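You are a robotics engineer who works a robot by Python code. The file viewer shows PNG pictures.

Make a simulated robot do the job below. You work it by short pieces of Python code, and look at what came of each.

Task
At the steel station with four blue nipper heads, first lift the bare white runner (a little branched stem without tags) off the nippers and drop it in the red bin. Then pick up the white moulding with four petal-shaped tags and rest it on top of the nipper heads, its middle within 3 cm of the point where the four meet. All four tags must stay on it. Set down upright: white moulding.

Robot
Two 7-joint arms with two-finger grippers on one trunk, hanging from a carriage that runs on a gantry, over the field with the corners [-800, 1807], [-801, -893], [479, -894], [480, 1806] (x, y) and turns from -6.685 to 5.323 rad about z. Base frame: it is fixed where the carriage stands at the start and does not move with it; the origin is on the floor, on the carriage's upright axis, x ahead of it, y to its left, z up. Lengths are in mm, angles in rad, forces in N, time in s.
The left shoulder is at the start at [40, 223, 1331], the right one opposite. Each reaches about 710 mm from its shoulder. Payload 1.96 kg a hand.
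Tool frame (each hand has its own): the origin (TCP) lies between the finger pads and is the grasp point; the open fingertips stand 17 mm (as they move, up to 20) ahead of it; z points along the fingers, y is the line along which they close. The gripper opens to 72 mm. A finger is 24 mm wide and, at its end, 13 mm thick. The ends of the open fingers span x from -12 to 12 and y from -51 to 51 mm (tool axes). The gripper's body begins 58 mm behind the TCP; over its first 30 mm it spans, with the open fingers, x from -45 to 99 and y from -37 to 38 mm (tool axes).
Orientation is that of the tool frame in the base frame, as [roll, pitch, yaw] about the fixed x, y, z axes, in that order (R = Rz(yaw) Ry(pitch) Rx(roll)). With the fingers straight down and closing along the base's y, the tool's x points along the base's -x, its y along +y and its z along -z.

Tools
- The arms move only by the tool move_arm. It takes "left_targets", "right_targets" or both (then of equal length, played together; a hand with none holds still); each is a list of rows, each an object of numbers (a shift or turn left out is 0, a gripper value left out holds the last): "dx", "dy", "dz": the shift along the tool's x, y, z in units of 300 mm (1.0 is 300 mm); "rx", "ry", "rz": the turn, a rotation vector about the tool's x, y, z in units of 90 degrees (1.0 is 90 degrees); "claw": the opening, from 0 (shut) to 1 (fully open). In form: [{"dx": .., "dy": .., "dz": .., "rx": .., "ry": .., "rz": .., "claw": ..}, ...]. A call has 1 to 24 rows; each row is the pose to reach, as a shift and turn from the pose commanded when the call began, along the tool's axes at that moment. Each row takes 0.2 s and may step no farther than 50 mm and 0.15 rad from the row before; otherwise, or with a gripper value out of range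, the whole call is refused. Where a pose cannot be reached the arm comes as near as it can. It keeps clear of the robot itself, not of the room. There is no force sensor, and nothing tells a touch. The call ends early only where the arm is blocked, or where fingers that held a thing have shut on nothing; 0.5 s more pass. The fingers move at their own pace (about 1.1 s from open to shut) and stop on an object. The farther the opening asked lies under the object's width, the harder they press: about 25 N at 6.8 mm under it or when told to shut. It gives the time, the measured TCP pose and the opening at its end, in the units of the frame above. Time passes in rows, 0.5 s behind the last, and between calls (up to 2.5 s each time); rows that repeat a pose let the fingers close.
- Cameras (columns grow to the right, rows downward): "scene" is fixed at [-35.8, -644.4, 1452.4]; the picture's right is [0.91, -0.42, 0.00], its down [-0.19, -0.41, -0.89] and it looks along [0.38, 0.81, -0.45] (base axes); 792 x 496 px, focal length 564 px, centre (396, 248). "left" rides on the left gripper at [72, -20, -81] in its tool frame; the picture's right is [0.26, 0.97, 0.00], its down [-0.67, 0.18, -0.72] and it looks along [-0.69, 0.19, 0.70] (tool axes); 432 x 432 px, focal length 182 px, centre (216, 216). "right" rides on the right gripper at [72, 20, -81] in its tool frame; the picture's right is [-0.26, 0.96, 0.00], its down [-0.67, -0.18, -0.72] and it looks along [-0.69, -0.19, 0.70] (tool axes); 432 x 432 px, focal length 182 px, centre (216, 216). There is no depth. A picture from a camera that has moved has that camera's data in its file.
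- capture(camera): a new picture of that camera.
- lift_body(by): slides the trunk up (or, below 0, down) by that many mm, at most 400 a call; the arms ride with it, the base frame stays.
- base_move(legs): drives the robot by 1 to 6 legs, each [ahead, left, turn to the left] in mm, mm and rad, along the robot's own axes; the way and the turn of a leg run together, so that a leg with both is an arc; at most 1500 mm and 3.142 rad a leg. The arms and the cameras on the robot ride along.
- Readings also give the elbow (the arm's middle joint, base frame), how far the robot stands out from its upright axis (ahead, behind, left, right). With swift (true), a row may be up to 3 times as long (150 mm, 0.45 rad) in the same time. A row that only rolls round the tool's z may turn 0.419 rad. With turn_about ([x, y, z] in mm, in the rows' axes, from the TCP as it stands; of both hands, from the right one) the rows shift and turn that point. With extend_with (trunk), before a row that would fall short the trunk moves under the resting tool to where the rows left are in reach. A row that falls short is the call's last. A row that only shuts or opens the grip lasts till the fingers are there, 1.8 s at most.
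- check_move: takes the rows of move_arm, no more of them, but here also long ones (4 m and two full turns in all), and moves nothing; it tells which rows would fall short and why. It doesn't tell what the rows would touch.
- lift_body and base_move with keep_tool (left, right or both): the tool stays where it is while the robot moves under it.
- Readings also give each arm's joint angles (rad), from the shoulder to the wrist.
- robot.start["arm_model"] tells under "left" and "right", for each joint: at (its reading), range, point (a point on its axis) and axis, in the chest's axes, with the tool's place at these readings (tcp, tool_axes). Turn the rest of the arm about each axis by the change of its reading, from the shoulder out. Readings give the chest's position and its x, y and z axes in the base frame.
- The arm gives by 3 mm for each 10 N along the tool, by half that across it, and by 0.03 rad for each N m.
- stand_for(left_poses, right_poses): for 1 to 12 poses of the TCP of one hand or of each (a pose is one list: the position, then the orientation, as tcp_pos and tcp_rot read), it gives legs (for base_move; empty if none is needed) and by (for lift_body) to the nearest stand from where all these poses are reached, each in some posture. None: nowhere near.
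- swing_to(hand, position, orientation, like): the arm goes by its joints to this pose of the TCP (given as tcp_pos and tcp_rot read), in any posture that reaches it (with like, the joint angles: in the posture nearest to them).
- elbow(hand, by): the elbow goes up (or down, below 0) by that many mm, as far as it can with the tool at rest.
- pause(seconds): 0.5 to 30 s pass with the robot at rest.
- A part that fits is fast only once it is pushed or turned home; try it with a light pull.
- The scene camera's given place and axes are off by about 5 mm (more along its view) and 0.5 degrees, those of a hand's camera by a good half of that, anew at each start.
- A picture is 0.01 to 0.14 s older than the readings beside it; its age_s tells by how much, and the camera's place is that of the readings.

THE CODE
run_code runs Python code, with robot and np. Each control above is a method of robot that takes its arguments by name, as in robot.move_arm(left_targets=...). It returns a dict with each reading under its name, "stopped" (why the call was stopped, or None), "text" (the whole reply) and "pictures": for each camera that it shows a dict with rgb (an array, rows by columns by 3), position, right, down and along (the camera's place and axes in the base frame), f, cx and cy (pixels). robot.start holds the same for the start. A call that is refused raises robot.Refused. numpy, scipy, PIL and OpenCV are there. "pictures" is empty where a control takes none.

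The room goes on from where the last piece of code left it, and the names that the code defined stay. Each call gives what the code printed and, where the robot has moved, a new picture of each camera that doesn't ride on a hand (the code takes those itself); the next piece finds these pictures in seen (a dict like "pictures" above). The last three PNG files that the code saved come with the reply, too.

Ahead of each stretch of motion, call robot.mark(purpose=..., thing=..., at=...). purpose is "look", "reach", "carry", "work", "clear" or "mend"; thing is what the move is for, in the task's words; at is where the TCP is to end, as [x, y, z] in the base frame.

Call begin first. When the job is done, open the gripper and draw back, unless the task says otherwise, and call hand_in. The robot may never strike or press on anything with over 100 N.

Request:
begin()

```text
The code runs in /workdir/runs/start0.
time_s: 0.0
left_tcp_pos: [442.7, 135.4, 1334.6]
left_tcp_rot: [3.14, 0.0, -3.141]
left_width: 72.1
left_joint angles: [2.686, -0.079, 0.244, 1.374, 0.145, -1.306, 0.113]
left_elbow: [176.7, 196.1, 1551.5]
right_tcp_pos: [397.5, -150.1, 1272.7]
right_tcp_rot: [3.141, 0.001, 3.142]
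right_width: 71.9
right_joint angles: [2.578, 0.244, 0.735, 1.679, 0.974, -0.908, -0.278]
right_elbow: [195.8, -267.7, 1540.0]
trunk travel left (down, up): [-654.0, 186.0]
robot x, y, heading: [3.4, 1.2, 0.0]
stands out: [487.0, 94.0, 277.0, 335.0]
chest position: [0.4, 1.0, 1331.6]
chest axes: [[1.0, 0.0, 0.0], [0.0, 1.0, 0.0], [0.0, 0.0, 1.0]]
at 0 s; pictures: scene
```

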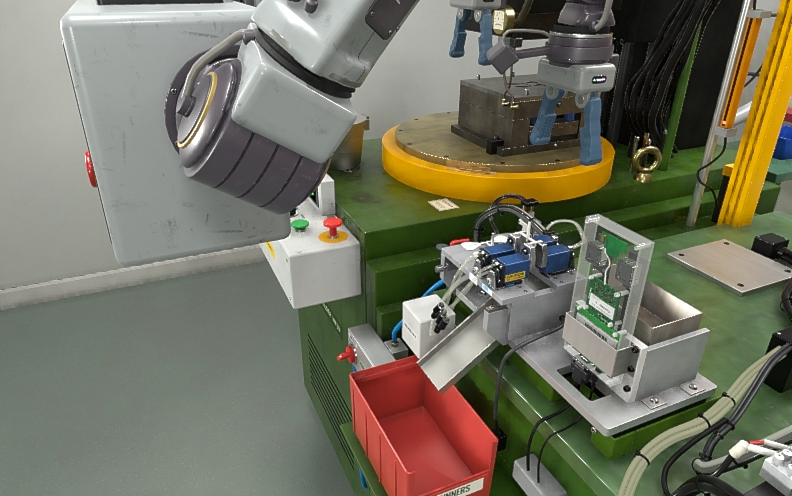

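```python
from PIL import Image
import json
print({k:v for k,v in robot.start.items() if k not in('pictures','text')})
P={}
for c in ['scene','left','right']:
    r=robot.capture(camera=c)
    p=r['pictures'][c];P[c]=p
    print(c,{k:v for k,v in p.items() if k!='rgb'})
Image.fromarray(P['scene']['rgb']).crop((400,160,680,360)).resize((1400,1000),Image.LANCZOS).save('s.png')
Image.fromarray(P['left']['rgb']).resize((1080,1080),Image.LANCZOS).save('l.png')
Image.fromarray(P['right']['rgb']).resize((1080,1080),Image.LANCZOS).save('r.png')
```

```text
{'stopped': None, 'time_s': 0.0, 'left_tcp_pos': [442.7, 135.4, 1334.6], 'left_tcp_rot': [3.14, 0.0, -3.141], 'left_width': 72.1, 'left_joint angles': [2.686, -0.079, 0.244, 1.374, 0.145, -1.306, 0.113], 'left_elbow': [176.7, 196.1, 1551.5], 'right_tcp_pos': [397.5, -150.1, 1272.7], 'right_tcp_rot': [3.141, 0.001, 3.142], 'right_width': 71.9, 'right_joint angles': [2.578, 0.244, 0.735, 1.679, 0.974, -0.908, -0.278], 'right_elbow': [195.8, -267.7, 1540.0], 'trunk travel left (down, up)': [-654.0, 186.0], 'robot x, y, heading': [3.4, 1.2, 0.0], 'stands out': [487.0, 94.0, 277.0, 335.0], 'chest position': [0.4, 1.0, 1331.6], 'chest axes': [[1.0, 0.0, 0.0], [0.0, 1.0, 0.0], [0.0, 0.0, 1.0]], 'arm_model': {'left': {'at': [2.68589, -0.07906, 0.24487, 1.37323, 0.14539, -1.30516, 0.1138], 'range': [[-1.15192, 2.96706], [-0.40143, 2.56563], [-2.56563, 2.56563], [0.03491, 2.51327], [-1.46608, 1.46608], [-2.00713, 2.00713], [-3.00197, 3.00197]], 'point': [[40.0, 157.9, 0.0], [40.0, 222.7, 0.0], [74.3, 216.5, 70.0], [178.3, 195.4, 220.9], [375.7, 143.1, 194.7], [442.2, 135.5, 176.5], [442.2, 135.5, 121.5]], 'axis': [[0.0, -1.0, 0.0], [-0.8979, 0.0, 0.4402], [-0.4388, 0.0789, -0.8951], [0.2514, 0.9671, -0.038], [0.2609, -0.0299, 0.9649],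 [-0.1136, -0.9935, -0.0001], [0.0, -0.0001, 1.0]], 'slides': [False, False, False, False, False, False, False], 'tcp': [442.2, 135.5, 3.5], 'tool_axes': [[-1.0, 0.0001, 0.0], [0.0001, 1.0, 0.0001], [0.0, 0.0001, -1.0]]}, 'right': {'at': [2.57803, 0.244, 0.73566, 1.67866, 0.97337, -0.9074, -0.27803], 'range': [[-1.15192, 2.96706], [-0.40143, 2.56563], [-2.56563, 2.56563], [0.03491, 2.51327], [-1.46608, 1.46608], [-2.00713, 2.00713], [-3.00197, 3.00197]], 'point': [[40.0, -157.9, 0.0], [40.0, -222.7, 0.0], [80.5, -241.6, 64.2], [194.9, -267.6, 206.6], [344.6, -134.9, 157.9], [397.2, -149.9, 115.1], [397.2, -149.8, 60.1]], 'axis': [[0.0, -1.0, 0.0], [0.8454, 0.0, -0.5342], [0.5184, -0.2416, 0.8203], [-0.4716, 0.7194, 0.5099], [-0.5922, 0.17, -0.7876], [-0.2748, -0.9615, -0.0009], [-0.0002, 0.001, -1.0]], 'slides': [False, False, False, False, False, False, False], 'tcp': [397.2, -149.7, -57.9], 'tool_axes': [[-1.0, 0.0005, 0.0002], [0.0005, 1.0, 0.001], [-0.0002, 0.001, -1.0]]}}}
scene {'position': array([ -35.8, -644.4, 1452.4]), 'right': array([ 0.9074, -0.4203,  0.    ]), 'down': array([-0.1895, -0.4091, -0.8926]), 'along': array([ 0.3752,  0.8099, -0.4509]), 'f': 564.5, 'cx': 396.0, 'cy': 248.0, 'age_s': 0.079}
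left {'position': array([ 371. ,  116.5, 1415. ]), 'right': array([-0.2624,  0.965 ,  0.0014]), 'down': array([0.6747, 0.1824, 0.7151]), 'along': array([ 0.6898,  0.1887, -0.699 ]), 'f': 181.6, 'cx': 216.0, 'cy': 216.0, 'age_s': 0.091}
right {'position': array([ 324.7, -130.6, 1353.2]), 'right': array([0.2629, 0.9648, 0.0012]), 'down': array([ 0.6742, -0.1846,  0.7151]), 'along': array([ 0.6902, -0.1871, -0.699 ]), 'f': 181.6, 'cx': 216.0, 'cy': 216.0, 'age_s': 0.082}
at 0 s; pictures: s.png, l.png, r.png
```

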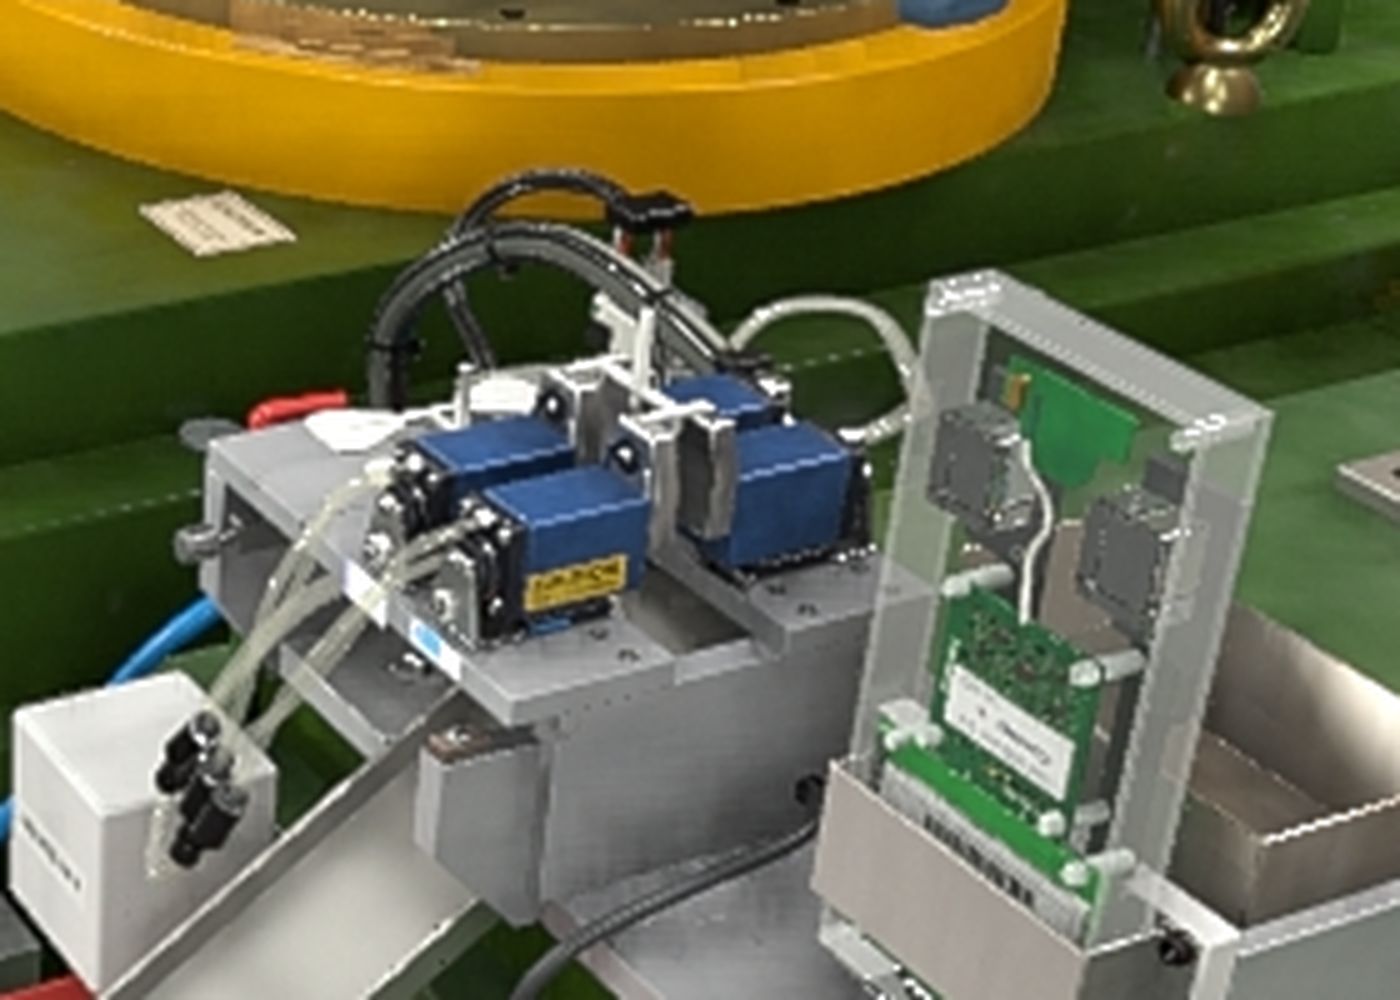

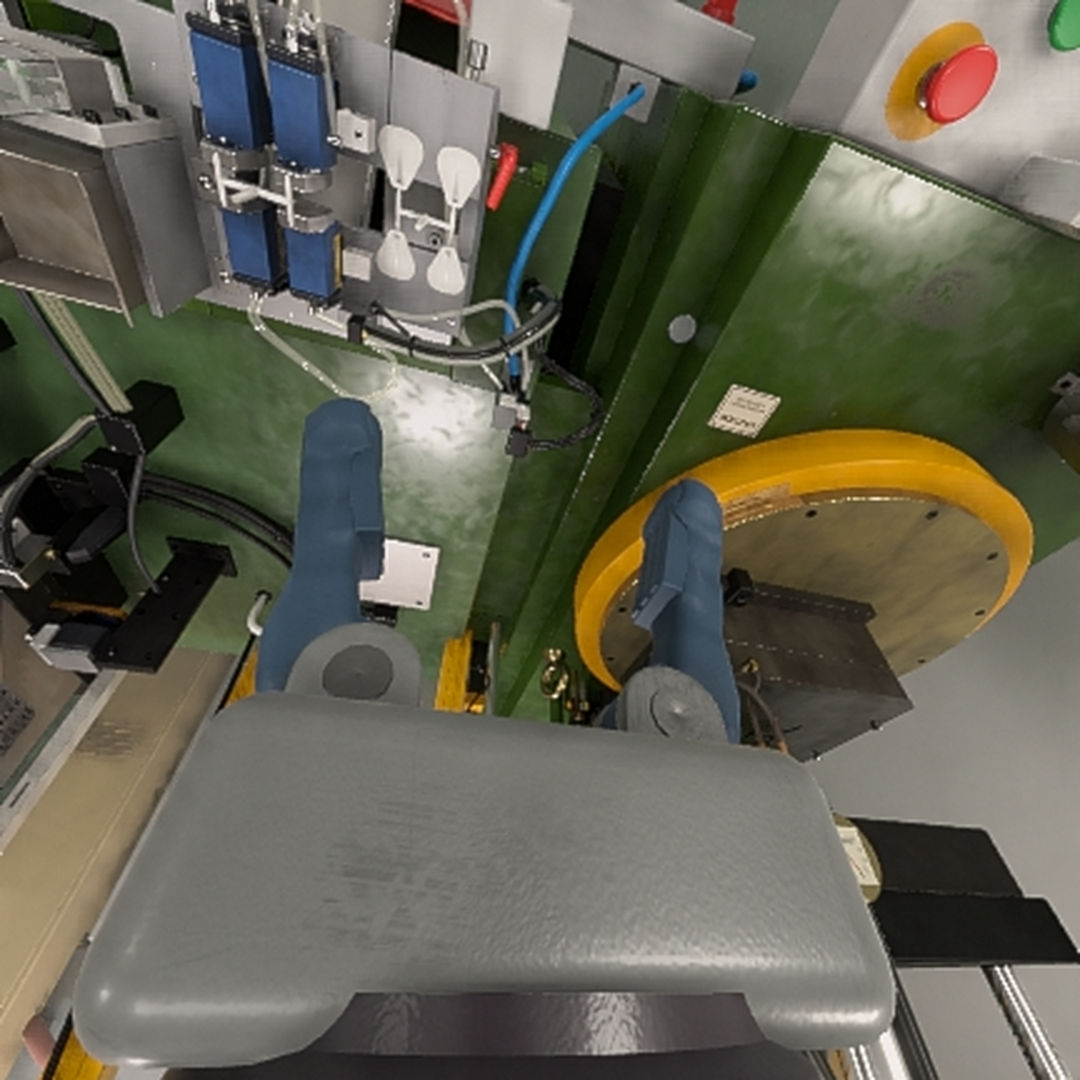

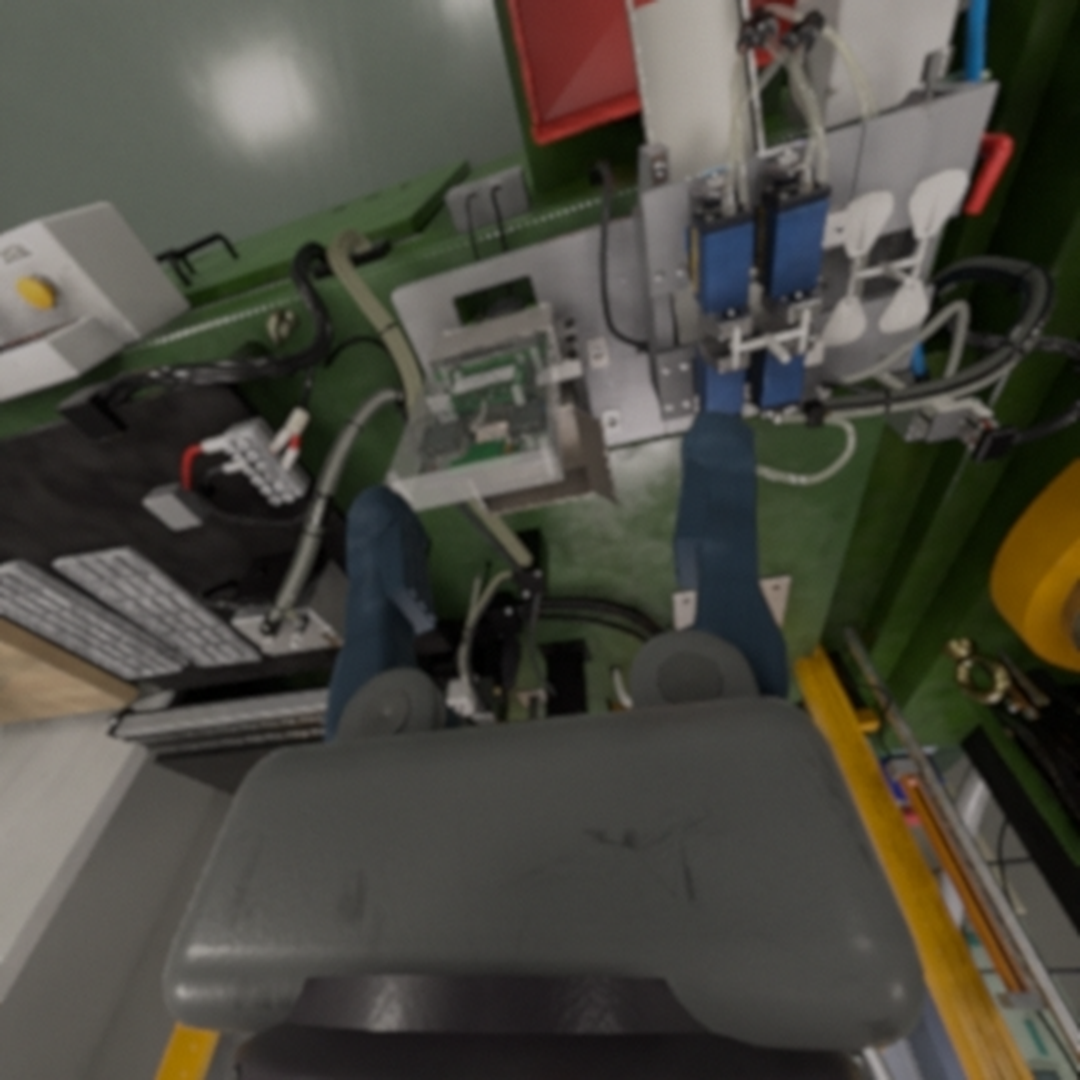

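```python
from PIL import ImageDraw
def zoom(p,box,name,k=8,step=10,pts=None):
    im=Image.fromarray(p['rgb']).crop(box).resize(((box[2]-box[0])*k,(box[3]-box[1])*k),Image.BICUBIC)
    d=ImageDraw.Draw(im)
    for x in range((box[0]//step+1)*step,box[2],step):
        X=(x-box[0])*k; d.line([(X,0),(X,8)],fill=(255,255,0)); d.text((X+2,8),str(x),fill=(255,255,0))
    for y in range((box[1]//step+1)*step,box[3],step):
        Y=(y-box[1])*k; d.line([(0,Y),(8,Y)],fill=(255,255,0)); d.text((10,Y-4),str(y),fill=(255,255,0))
    if pts is not None:
        for q in pts:
            u,v=proj(p,q); X=(u-box[0])*k;Y=(v-box[1])*k
            d.ellipse([X-3,Y-3,X+3,Y+3],outline=(255,0,0))
    im.save(name)
def ray(p,u,v):
    d=p['along']+p['right']*(u-p['cx'])/p['f']+p['down']*(v-p['cy'])/p['f']
    return np.array(p['position'],float),d/np.linalg.norm(d)
def proj(p,X):
    d=np.array(X,float)-p['position']; z=d@p['along']
    return p['cx']+p['f']*(d@p['right'])/z, p['cy']+p['f']*(d@p['down'])/z
def tri(obs):
    A=np.zeros((3,3));b=np.zeros(3)
    for p,u,v in obs:
        o,d=ray(p,u,v);M=np.eye(3)-np.outer(d,d);A+=M;b+=M@o
    X=np.linalg.solve(A,b)
    return X,[np.round(np.array(proj(p,X))-[u,v],1) for p,u,v in obs]
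def atz(p,u,v,z):
    o,d=ray(p,u,v);return o+d*(z-o[2])/d[2]
zoom(P['scene'],(440,195,580,295),'s.png',k=9)
zoom(P['left'],(65,5,205,135),'l.png',k=8)
zoom(P['right'],(265,55,405,175),'r.png',k=8)
```

```text
at 0 s; pictures: s.png, l.png, r.png
```

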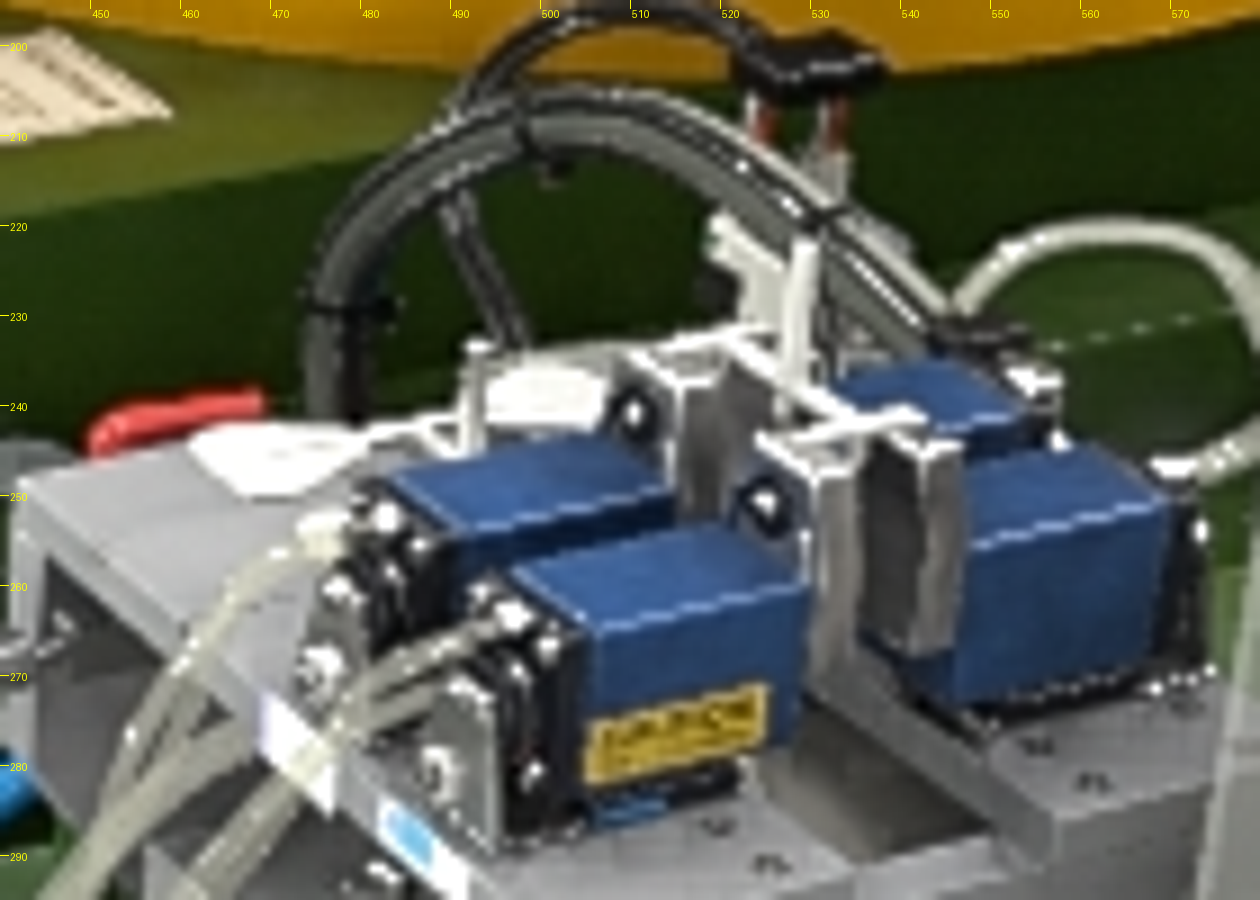

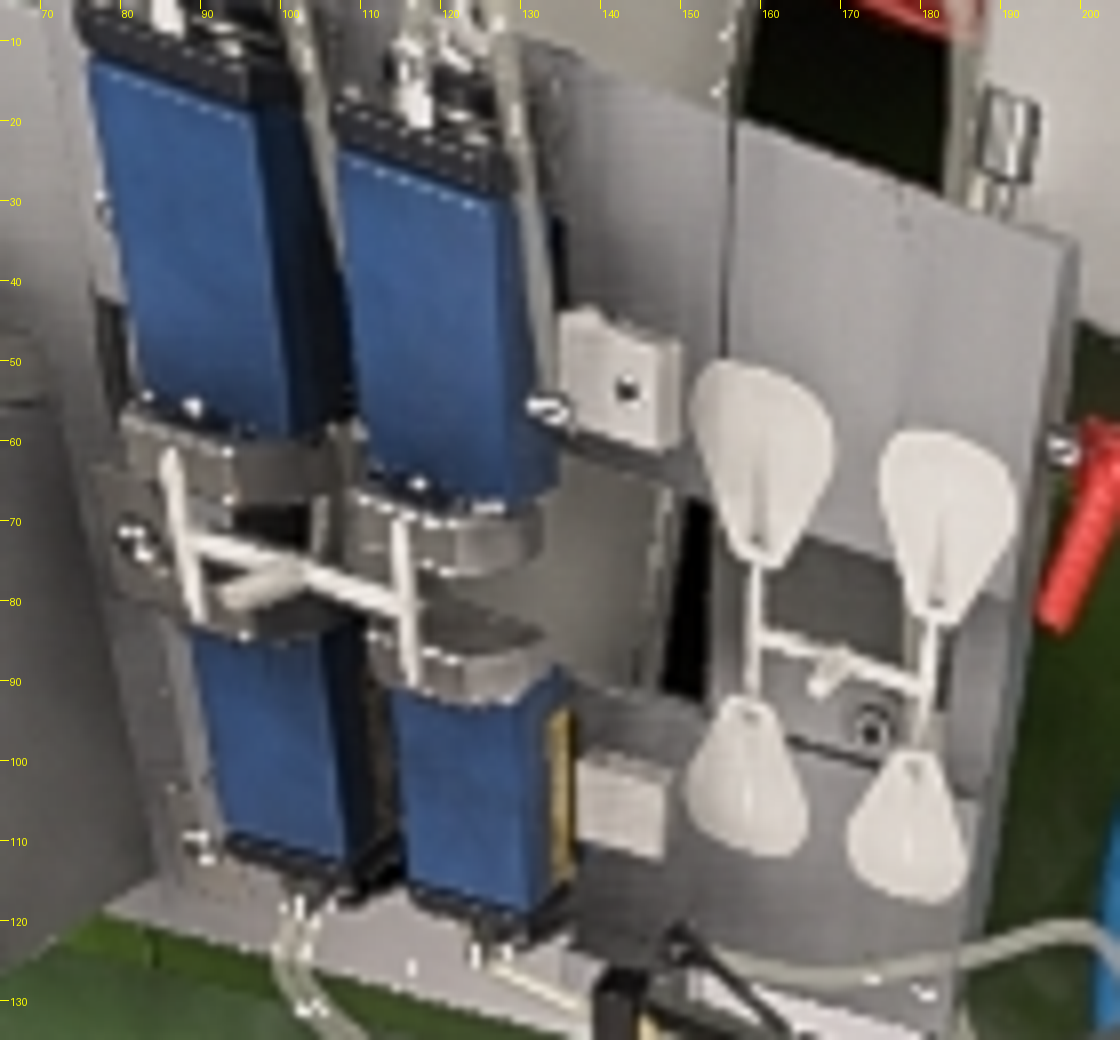

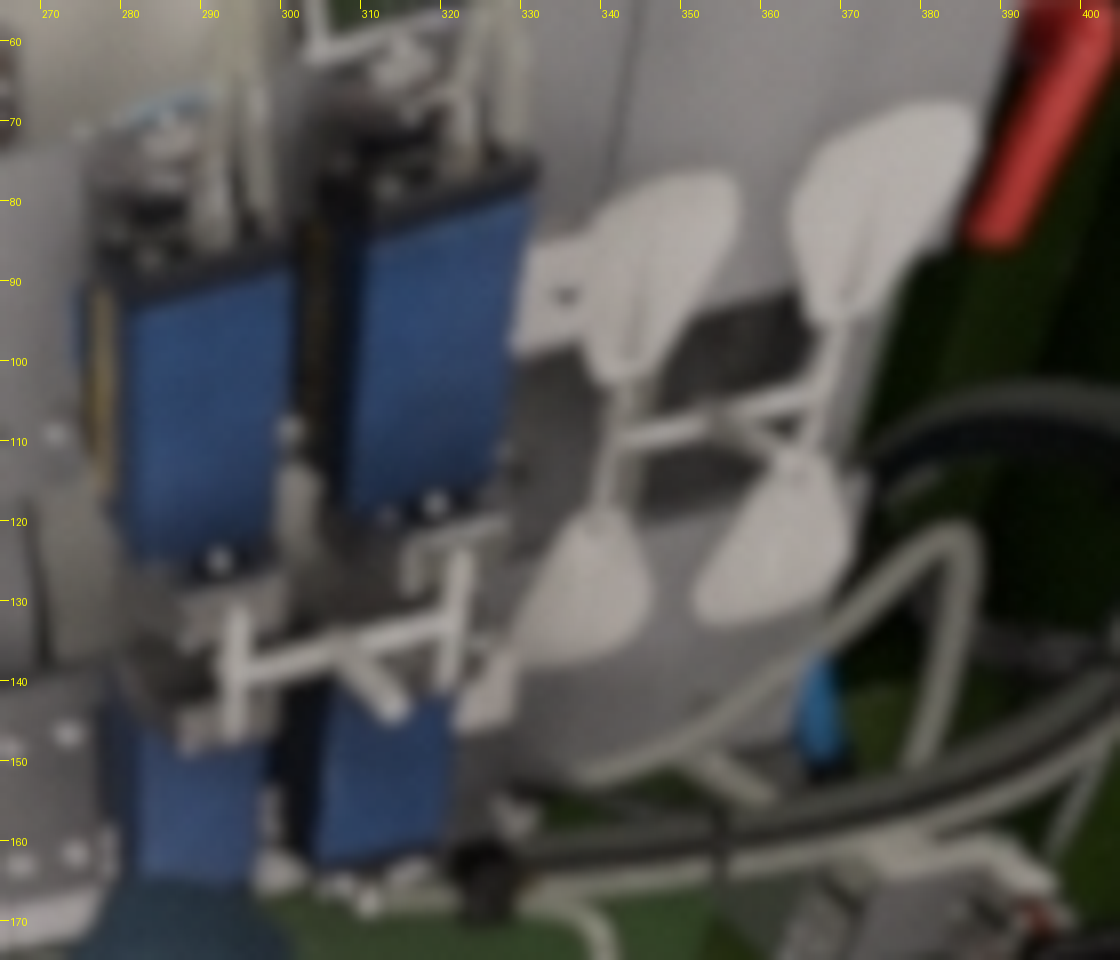

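```python
np.set_printoptions(precision=1,suppress=True)
S,L,R=P['scene'],P['left'],P['right']
def t(n,s=None,l=None,r=None):
    obs=[(p,)+tuple(q) for p,q in((S,s),(L,l),(R,r)) if q]
    X,e=tri(obs);print(n,X,e);return X
t('r top',(529.3,222),(93.5,79.7),(314.7,143.7))
t('r base',(528.3,237),(102,76.5),(307.5,136))
t('A',(524.5,243.5),(86.3,61.3),(294.8,131))
t('B',(542.5,241),(90,82.3),(294.2,147))
t('C',(509,234.8),(115,70),(323,124))
t('D',(526,231.5),(116.3,90),(320.5,141.5))
t('m top',(493.2,233.3),(167.3,91),(364,112.5))
t('m base',(492,245),(170,88),(354,107.5))
t('m j1',None,(159.3,84.5),(341.5,110))
t('m j2',(485.5,242),(180.7,91),(367.3,104.3))
t('tag1 root',None,(159.5,75.5),(343,102.8))
t('tag2 root',None,(181.7,82.5),(369,95.5))
t('tag3 root',None,(159,92.3),(339.8,118.3))
t('tag4 root',None,(179.5,99),(365.5,111.5))
t('tag1 tip',None,(160.5,50.7),(350,76.8))
t('tag2 tip',None,(184,59.3),(380,68.3))
t('tag3 tip',None,(158,111.3),(335.5,138.3))
t('tag4 tip',None,(177.7,117),(359,133))
t('blue corner',(504.5,265.3),(76.3,12.3),(281.5,94))
t('blue corner2',(496.5,258),(96,19.5),(301,88))
t('blue corner3',(492,254.3),(107.3,23.3),(310.5,84.5))
t('blue corner4',(483,247.3),(126.5,30),(331.5,79.3))
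zoom(S,(320,290,520,496),'s.png',k=5,step=20)
zoom(R,(180,0,340,100),'r.png',k=6,step=20)
zoom(S,(540,195,720,410),'s2.png',k=5,step=20)
```

```text
r top [ 463.   -31.6 1109.8] [array([-1.9, -0.6]), array([0.3, 2.6]), array([-2. , -0.5])]
r base [ 463.4  -31.8 1084.4] [array([-2.4, -0.1]), array([-0.2,  2.6]), array([-1.5, -0.1])]
A [ 448.9  -48.7 1084.9] [array([ 0.4, -0.6]), array([0.4, 1.5]), array([-0.4, -1.7])]
B [ 475.7  -50.2 1083.6] [array([-2.3, -0.3]), array([0.1, 2.6]), array([-1.7, -0.2])]
C [ 448.9  -11.3 1083.7] [array([ 0.9, -1.1]), array([0.7, 1.6]), array([-0.7, -2.5])]
D [ 475.3  -12.9 1084.3] [array([-1.2, -0.8]), array([0.2, 2.4]), array([-1.6, -1.2])]
m top [ 463.8   57.1 1053.6] [array([-1.6, -0.8]), array([-0.2,  2.1]), array([-2. , -0.7])]
m base [ 463.5   56.7 1030.7] [array([-1.4,  0. ]), array([-0.7,  1.7]), array([-0.4, -0.4])]
m j1 [ 461.5   39.  1031.3] [array([-0.2,  0.8]), array([ 0.3, -0.9])]
m j2 [ 463.7   75.8 1028.6] [array([-1.1, -0.5]), array([-0.4,  1.9]), array([-1. , -1.1])]
tag1 root [ 449.5   38.7 1032.5] [array([-0.5,  1.5]), array([ 0.6, -1.8])]
tag2 root [ 449.9   75.7 1030.4] [array([-0.6,  1.6]), array([ 0.8, -2. ])]
tag3 root [ 473.6   38.9 1031.4] [array([-0.3,  0.9]), array([ 0.3, -1.1])]
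tag4 root [ 473.6   75.7 1032.4] [array([-0.2,  0.6]), array([ 0.3, -0.7])]
tag1 tip [ 416.6   39.5 1035.5] [array([-0.4,  1.4]), array([ 0.5, -1.6])]
tag2 tip [ 416.9   76.2 1036.4] [array([-0.4,  1.3]), array([ 0.6, -1.6])]
tag3 tip [ 506.    38.2 1031.8] [array([-0.5,  1.3]), array([ 0.4, -1.5])]
tag4 tip [ 506.4   75.5 1032. ] [array([-0.6,  1.4]), array([ 0.6, -1.7])]
blue corner [ 404.9  -61.3 1063.9] [array([-1. , -0.1]), array([-0. ,  2.5]), array([-0.5, -1. ])]
blue corner2 [ 405.3  -37.6 1064.7] [array([-1.9, -0.3]), array([0. , 2.7]), array([-1.3, -0. ])]
blue corner3 [ 405.3  -24.9 1064.1] [array([-2.3,  0.1]), array([-0.7,  2.6]), array([-0.7,  0.3])]
blue corner4 [ 405.5   -0.2 1065. ] [array([-2.1, -0.2]), array([-0.5,  3. ]), array([-1.1, -0.3])]
at 0 s; pictures: s.png, r.png, s2.png
```

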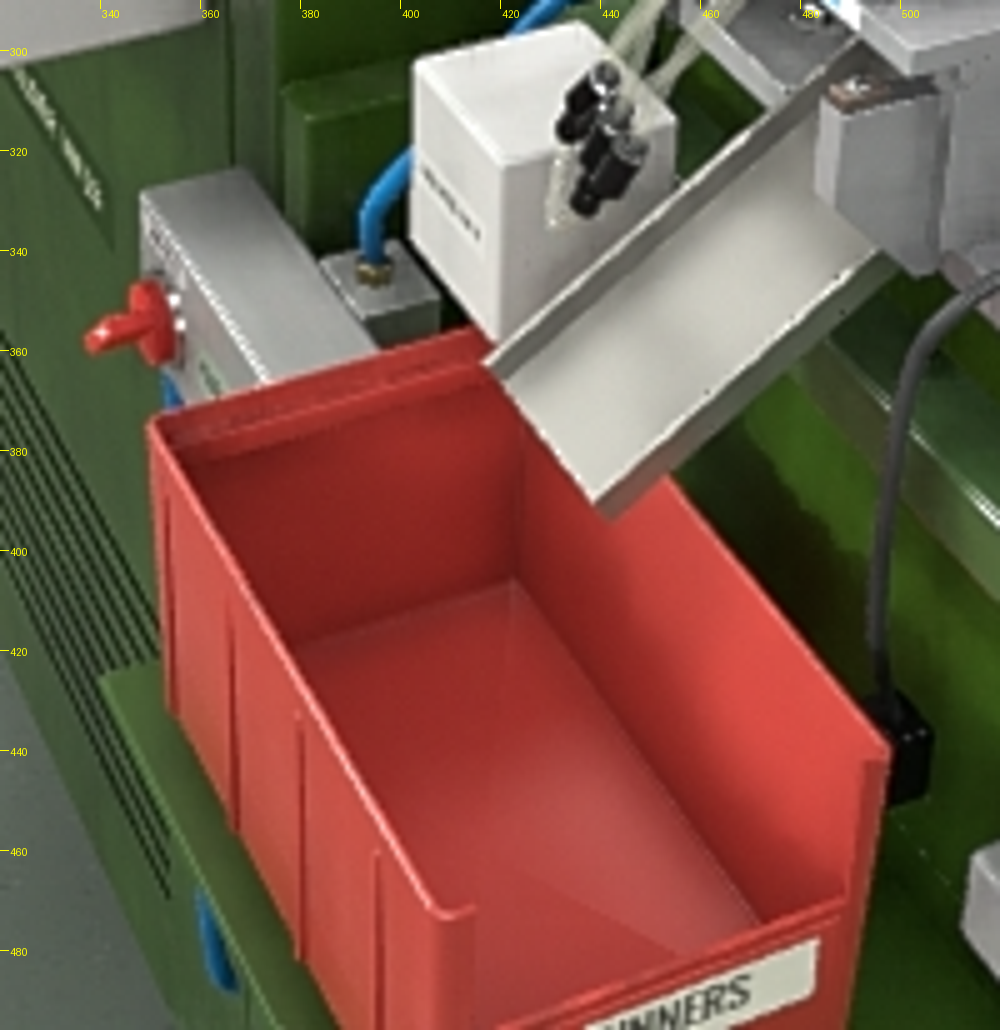

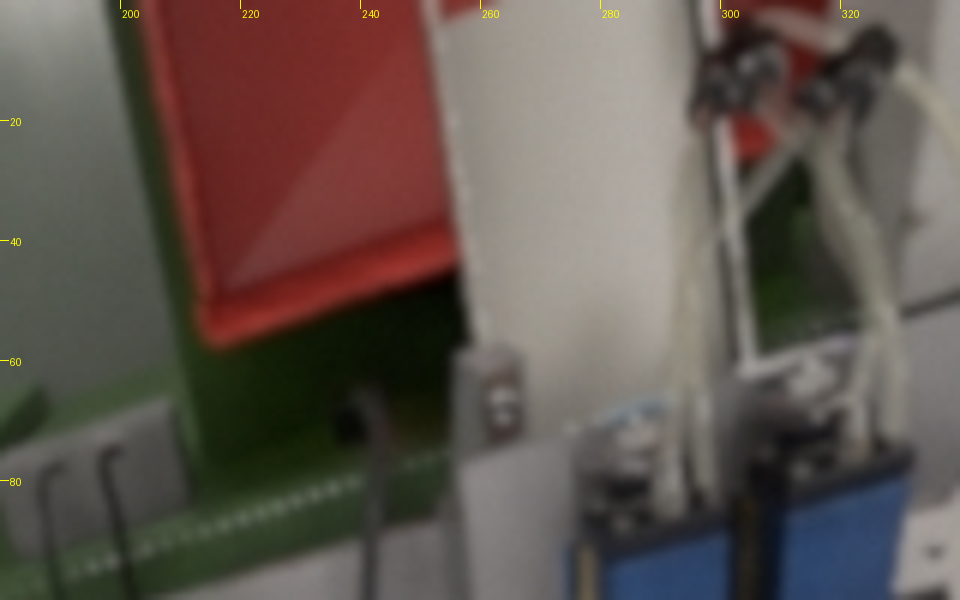

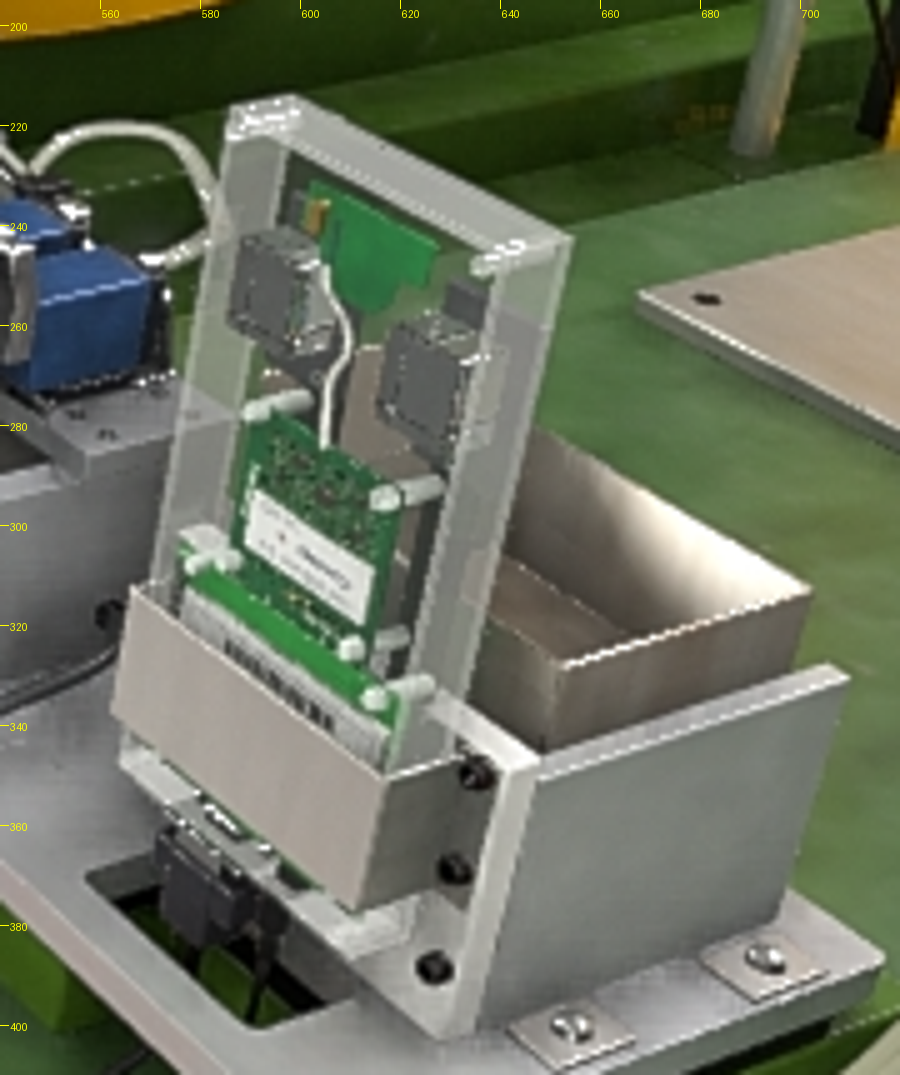

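```python
X=t('bin corner',(497.5,439.5),None,(215.5,58))
for q in [(350,374.5),(408,473),(415,355.5)]: print('rim',atz(S,*q,X[2]))
t('frame +x+y',(598.5,214),None,(562/2.5,478/2.5))
t('frame +x-y',(654.5,242.5),None,(415/2.5,510/2.5))
t('cable tie',(497.5,208),(503/2.5,348/2.5),(1022/2.5,345/2.5))
t('cable tie2',(530.5,220),(412/2.5,345/2.5),(355,160.5))
t('fitting',(444,320),None,(301,15))
t('fitting2',(441,305),None,(319,15))
from scipy.spatial.transform import Rotation as Ro
def rot(e): return Ro.from_euler('xyz',e).as_matrix()
def eul(M): return list(Ro.from_matrix(M).as_euler('xyz'))
D=[np.pi,0,np.pi]
for h in ['left','right']:
    for ps in ([[463,-32,1105]+D,[463,57,1048]+D],[[463,-32,1105]+D,[463,57,1048]+D,[250,-90,960]+D]):
        r=robot.stand_for(**{h+'_poses':ps});print(h,r['text'])
```

```text
bin corner [ 365.6 -141.8  815.7] [array([0.8, 0.1]), array([ 0.2, -0.6])]
rim [217.3  91.7 815.7]
rim [ 216.  -140.9  815.7]
rim [343.3  91.8 815.7]
frame +x+y [ 468.2 -158.2 1169.2] [array([-1.5,  0.9]), array([-0.3,  1.6])]
frame +x-y [ 472.3 -243.5 1165.7] [array([-2.3,  1.6]), array([-0.3,  2.2])]
cable tie [ 521.   129.4 1062.5] [array([-1. , -1.3]), array([0.7, 0.2]), array([-3.7,  0.6])]
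cable tie2 [ 540.4   59.6 1061.9] [array([-1.4, -0.5]), array([-0.2,  1.5]), array([-1.6, -0.7])]
fitting [343.1  -4.7 952.3] [array([-0.2, -0. ]), array([-0.2,  0.4])]
fitting2 [348.9  15.9 966.5] [array([-0.,  0.]), array([-0. ,  0.1])]
left legs: [[75.0, -75.0, 0.0]]
by: 0.0
left legs: [[75.0, -75.0, 0.0]]
by: 0.0
right legs: [[75.0, 75.0, 0.0]]
by: 0.0
right legs: [[75.0, 75.0, 0.0]]
by: 0.0
at 0 s; pictures: scene
```

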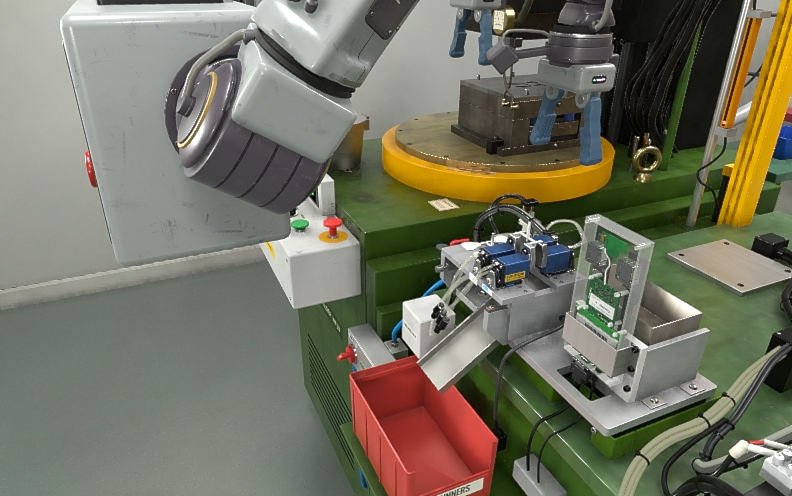

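```python
def on_line(p,uv,q,a,b):
    o,d=ray(p,*uv);o2,d1=ray(q,*a);_,d2=ray(q,*b);n=np.cross(d1,d2)
    return o+d*((o2-o)@n)/(d@n)
print('chute -y low',on_line(S,(439,390.5),R,(251.5,0),(260.5,56)),on_line(S,(496,340),R,(251.5,0),(260.5,56)))
print('chute +y low',on_line(S,(417,362),R,(297.5,0),(305,61)),on_line(S,(490,299),R,(297.5,0),(305,61)))
state=dict(robot.start)
def upd(r):
    for k,v in r.items():
        if k not in('pictures','text'): state[k]=v
    return r
cmd={h:(np.array(state[h+'_tcp_pos']),rot(state[h+'_tcp_rot'])) for h in('left','right')}
def rows_for(h,poses):
    p0=np.array(state[h+'_tcp_pos']);R0=rot(state[h+'_tcp_rot']);out=[]
    for p,M,c in poses:
        d=R0.T@(np.array(p,float)-p0)/300
        w=Ro.from_matrix(R0.T@M).as_rotvec()/(np.pi/2) if M is not None else np.zeros(3)
        r=dict(dx=float(d[0]),dy=float(d[1]),dz=float(d[2]),rx=float(w[0]),ry=float(w[1]),rz=float(w[2]))
        if c is not None:r['claw']=float(c)
        out.append(r)
    return out
RD=rot(D)
print(robot.check_move(right_targets=rows_for('right',[(p,RD,None) for p in [(463,-32,1170),(463,-32,1110),(463,-32,1160),(300,-80,1140),(255,-85,1050),(255,-85,850),(255,-120,1100)]]))['text'])
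print(robot.check_move(left_targets=rows_for('left',[(p,RD,None) for p in [(463,57,1120),(463,57,1055),(463,57,1140),(463,-32,1140),(463,-32,1108),(463,-32,1200)]]))['text'])
```

```text
chute -y low [306.9 -61.2 867.8] [405.4 -60.2 931.4]
chute +y low [304.6   9.1 872.8] [440.3  12.9 955.4]
every row is in reach
left hand would fall short: row 5, 6 (row 5: joint 2 at its end (1 is at the shoulder); short by 32.0 mm and 0.0 rad; another posture of the arm reaches the last pose; with extend_with the robot looks for a place from which the rows are in reach)
at 0 s; pictures: scene
```

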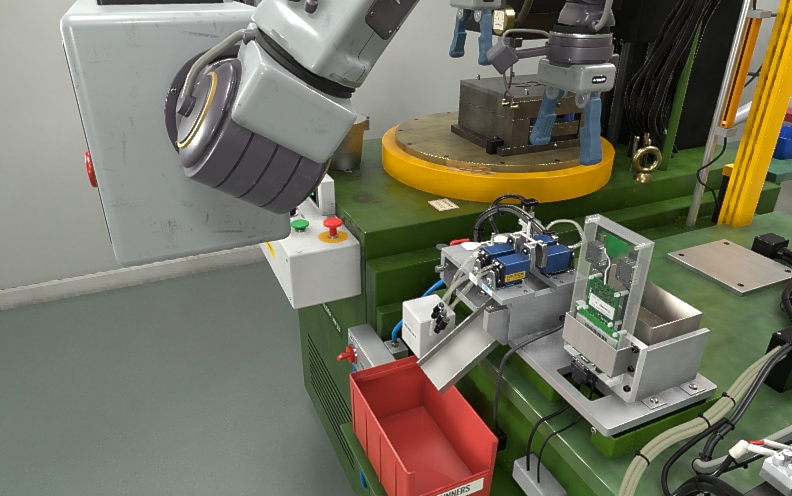

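```python
for off in [(0,0,0),(0,-20,0),(0,-35,0),(30,-35,0),(40,0,0),(0,-60,0),(0,0,-60),(0,0,-100)]:
    o=np.array(off)
    a=robot.check_move(right_targets=rows_for('right',[(np.array(p)-o,RD,None) for p in [(463,-32,1170),(463,-32,1110),(463,-32,1160),(300,-80,1140),(255,-85,1050),(255,-85,850),(255,-120,1100)]]))['text']
    b=robot.check_move(left_targets=rows_for('left',[(np.array(p)-o,RD,None) for p in [(463,57,1120),(463,57,1055),(463,57,1140),(463,-32,1140),(463,-32,1108),(463,-32,1200)]]))['text']
    print(off,'\n  R',a[:130],'\n  L',b[:130])
print(robot.check_move(right_targets=rows_for('right',[(p,RD,None) for p in [(463,-32,1170),(463,-32,1110),(463,-32,1160),(300,-80,1140),(255,-85,1050),(255,-85,850),(255,-85,1100),(463,57,1150),(463,57,1055),(463,57,1140),(463,-32,1140),(463,-32,1108)]]))['text'])
```

```text
(0, 0, 0) 
  R every row is in reach 
  L left hand would fall short: row 5, 6 (row 5: joint 2 at its end (1 is at the shoulder); short by 32.0 mm and 0.0 rad; another post
(0, -20, 0) 
  R every row is in reach 
  L every row is in reach
(0, -35, 0) 
  R every row is in reach 
  L every row is in reach
(30, -35, 0) 
  R every row is in reach 
  L every row is in reach
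(40, 0, 0) 
  R right hand would fall short: row 7 (row 7: joint 4 at its end (1 is at the shoulder); short by 19.0 mm and 0.0 rad; the last pose  
  L every row is in reach
(0, -60, 0) 
  R right hand would fall short: row 2 (row 2: joint 2 at its end (1 is at the shoulder); short by 40.0 mm and 0.0 rad; another postur 
  L every row is in reach
(0, 0, -60) 
  R every row is in reach 
  L left hand would fall short: row 6 (row 6: joint 2 at its end (1 is at the shoulder); short by 93.0 mm and 0.0 rad; another posture
(0, 0, -100) 
  R every row is in reach 
  L left hand would fall short: row 4, 5, 6 (row 4: the arm would meet the robot's body; short by 13.0 mm and 0.0 rad; the last pose i
right hand would fall short: row 8, 9, 10 (row 8: joint 2 at its end (1 is at the shoulder); short by 27.0 mm and 0.0 rad; another posture of the arm reaches the last pose; with extend_with the robot looks for a place from which the rows are in reach)
at 0 s; pictures: scene
```

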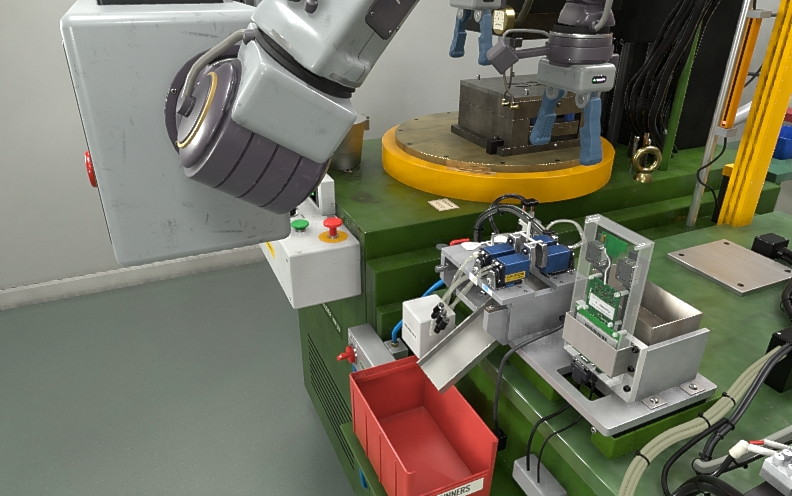

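```python
from scipy.interpolate import splprep,splev
def path(h,way,claw=None,step=35,M=None,nmin=3,blend=25):
    """polyline with rounded corners, eased at both ends"""
    pts=[np.array(state[h+'_tcp_pos'],float)]+[np.array(w,float) for w in way]
    dense=[pts[0]]
    for i in range(1,len(pts)-1):
        a,b,c=pts[i-1:i+2];la,lc=np.linalg.norm(a-b),np.linalg.norm(c-b)
        s=b+(a-b)/la*min(blend,la/2);e=b+(c-b)/lc*min(blend,lc/2)
        dense+=[(1-u)**2*s+2*u*(1-u)*b+u*u*e for u in np.linspace(0,1,15)]
    dense.append(pts[-1]);dense=np.array(dense)
    s=np.r_[0,np.cumsum(np.linalg.norm(np.diff(dense,axis=0),axis=1))]
    n=int(min(24,max(nmin,np.ceil(s[-1]/step)+2)))
    v=np.minimum(1,np.minimum(np.arange(n)+1,n-np.arange(n))/3.);u=np.cumsum(v)/v.sum()
    c0=state[h+'_width']/72
    out=[]
    for i,x in enumerate(u):
        p=[np.interp(x*s[-1],s,dense[:,k]) for k in range(3)]
        out.append((p,RD if M is None else M,claw))
    return rows_for(h,out)
def go(h,way,**k):
    r=upd(robot.move_arm(**{h+'_targets':path(h,way,**k)}))
    print(r['stopped'],r['time_s'],r[h+'_tcp_pos'],r[h+'_tcp_rot'],r[h+'_width'],list(r['pictures']))
    return r
def cap(c): return robot.capture(camera=c)['pictures'][c]
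robot.mark(purpose='reach',thing='bare white runner',at=[463,-32,1110])
r=go('right',[(463,-32,1185),(463,-32,1145)],claw=0.42)
R1=cap('right');S1=cap('scene');L1=cap('left')
T=np.array(state['right_tcp_pos'])
zoom(R1,(130,60,330,280),'r.png',k=5,pts=[(463,-31.6,1109.8),(463.4,-31.8,1084.4),T,T-[0,0,17]])
zoom(S1,(470,140,600,270),'s.png',k=8,pts=[(463,-31.6,1109.8),T,T-[0,0,17]])
zoom(L1,(20,20,150,150),'l.png',k=8,pts=[(463,-31.6,1109.8),T,T-[0,0,17]])
```

```text
None 2.2 [464.4, -31.0, 1148.0] [-3.141, -0.001, 3.142] 30.9 []
at 2 s; pictures: scene, r.png, s.png, l.png
```

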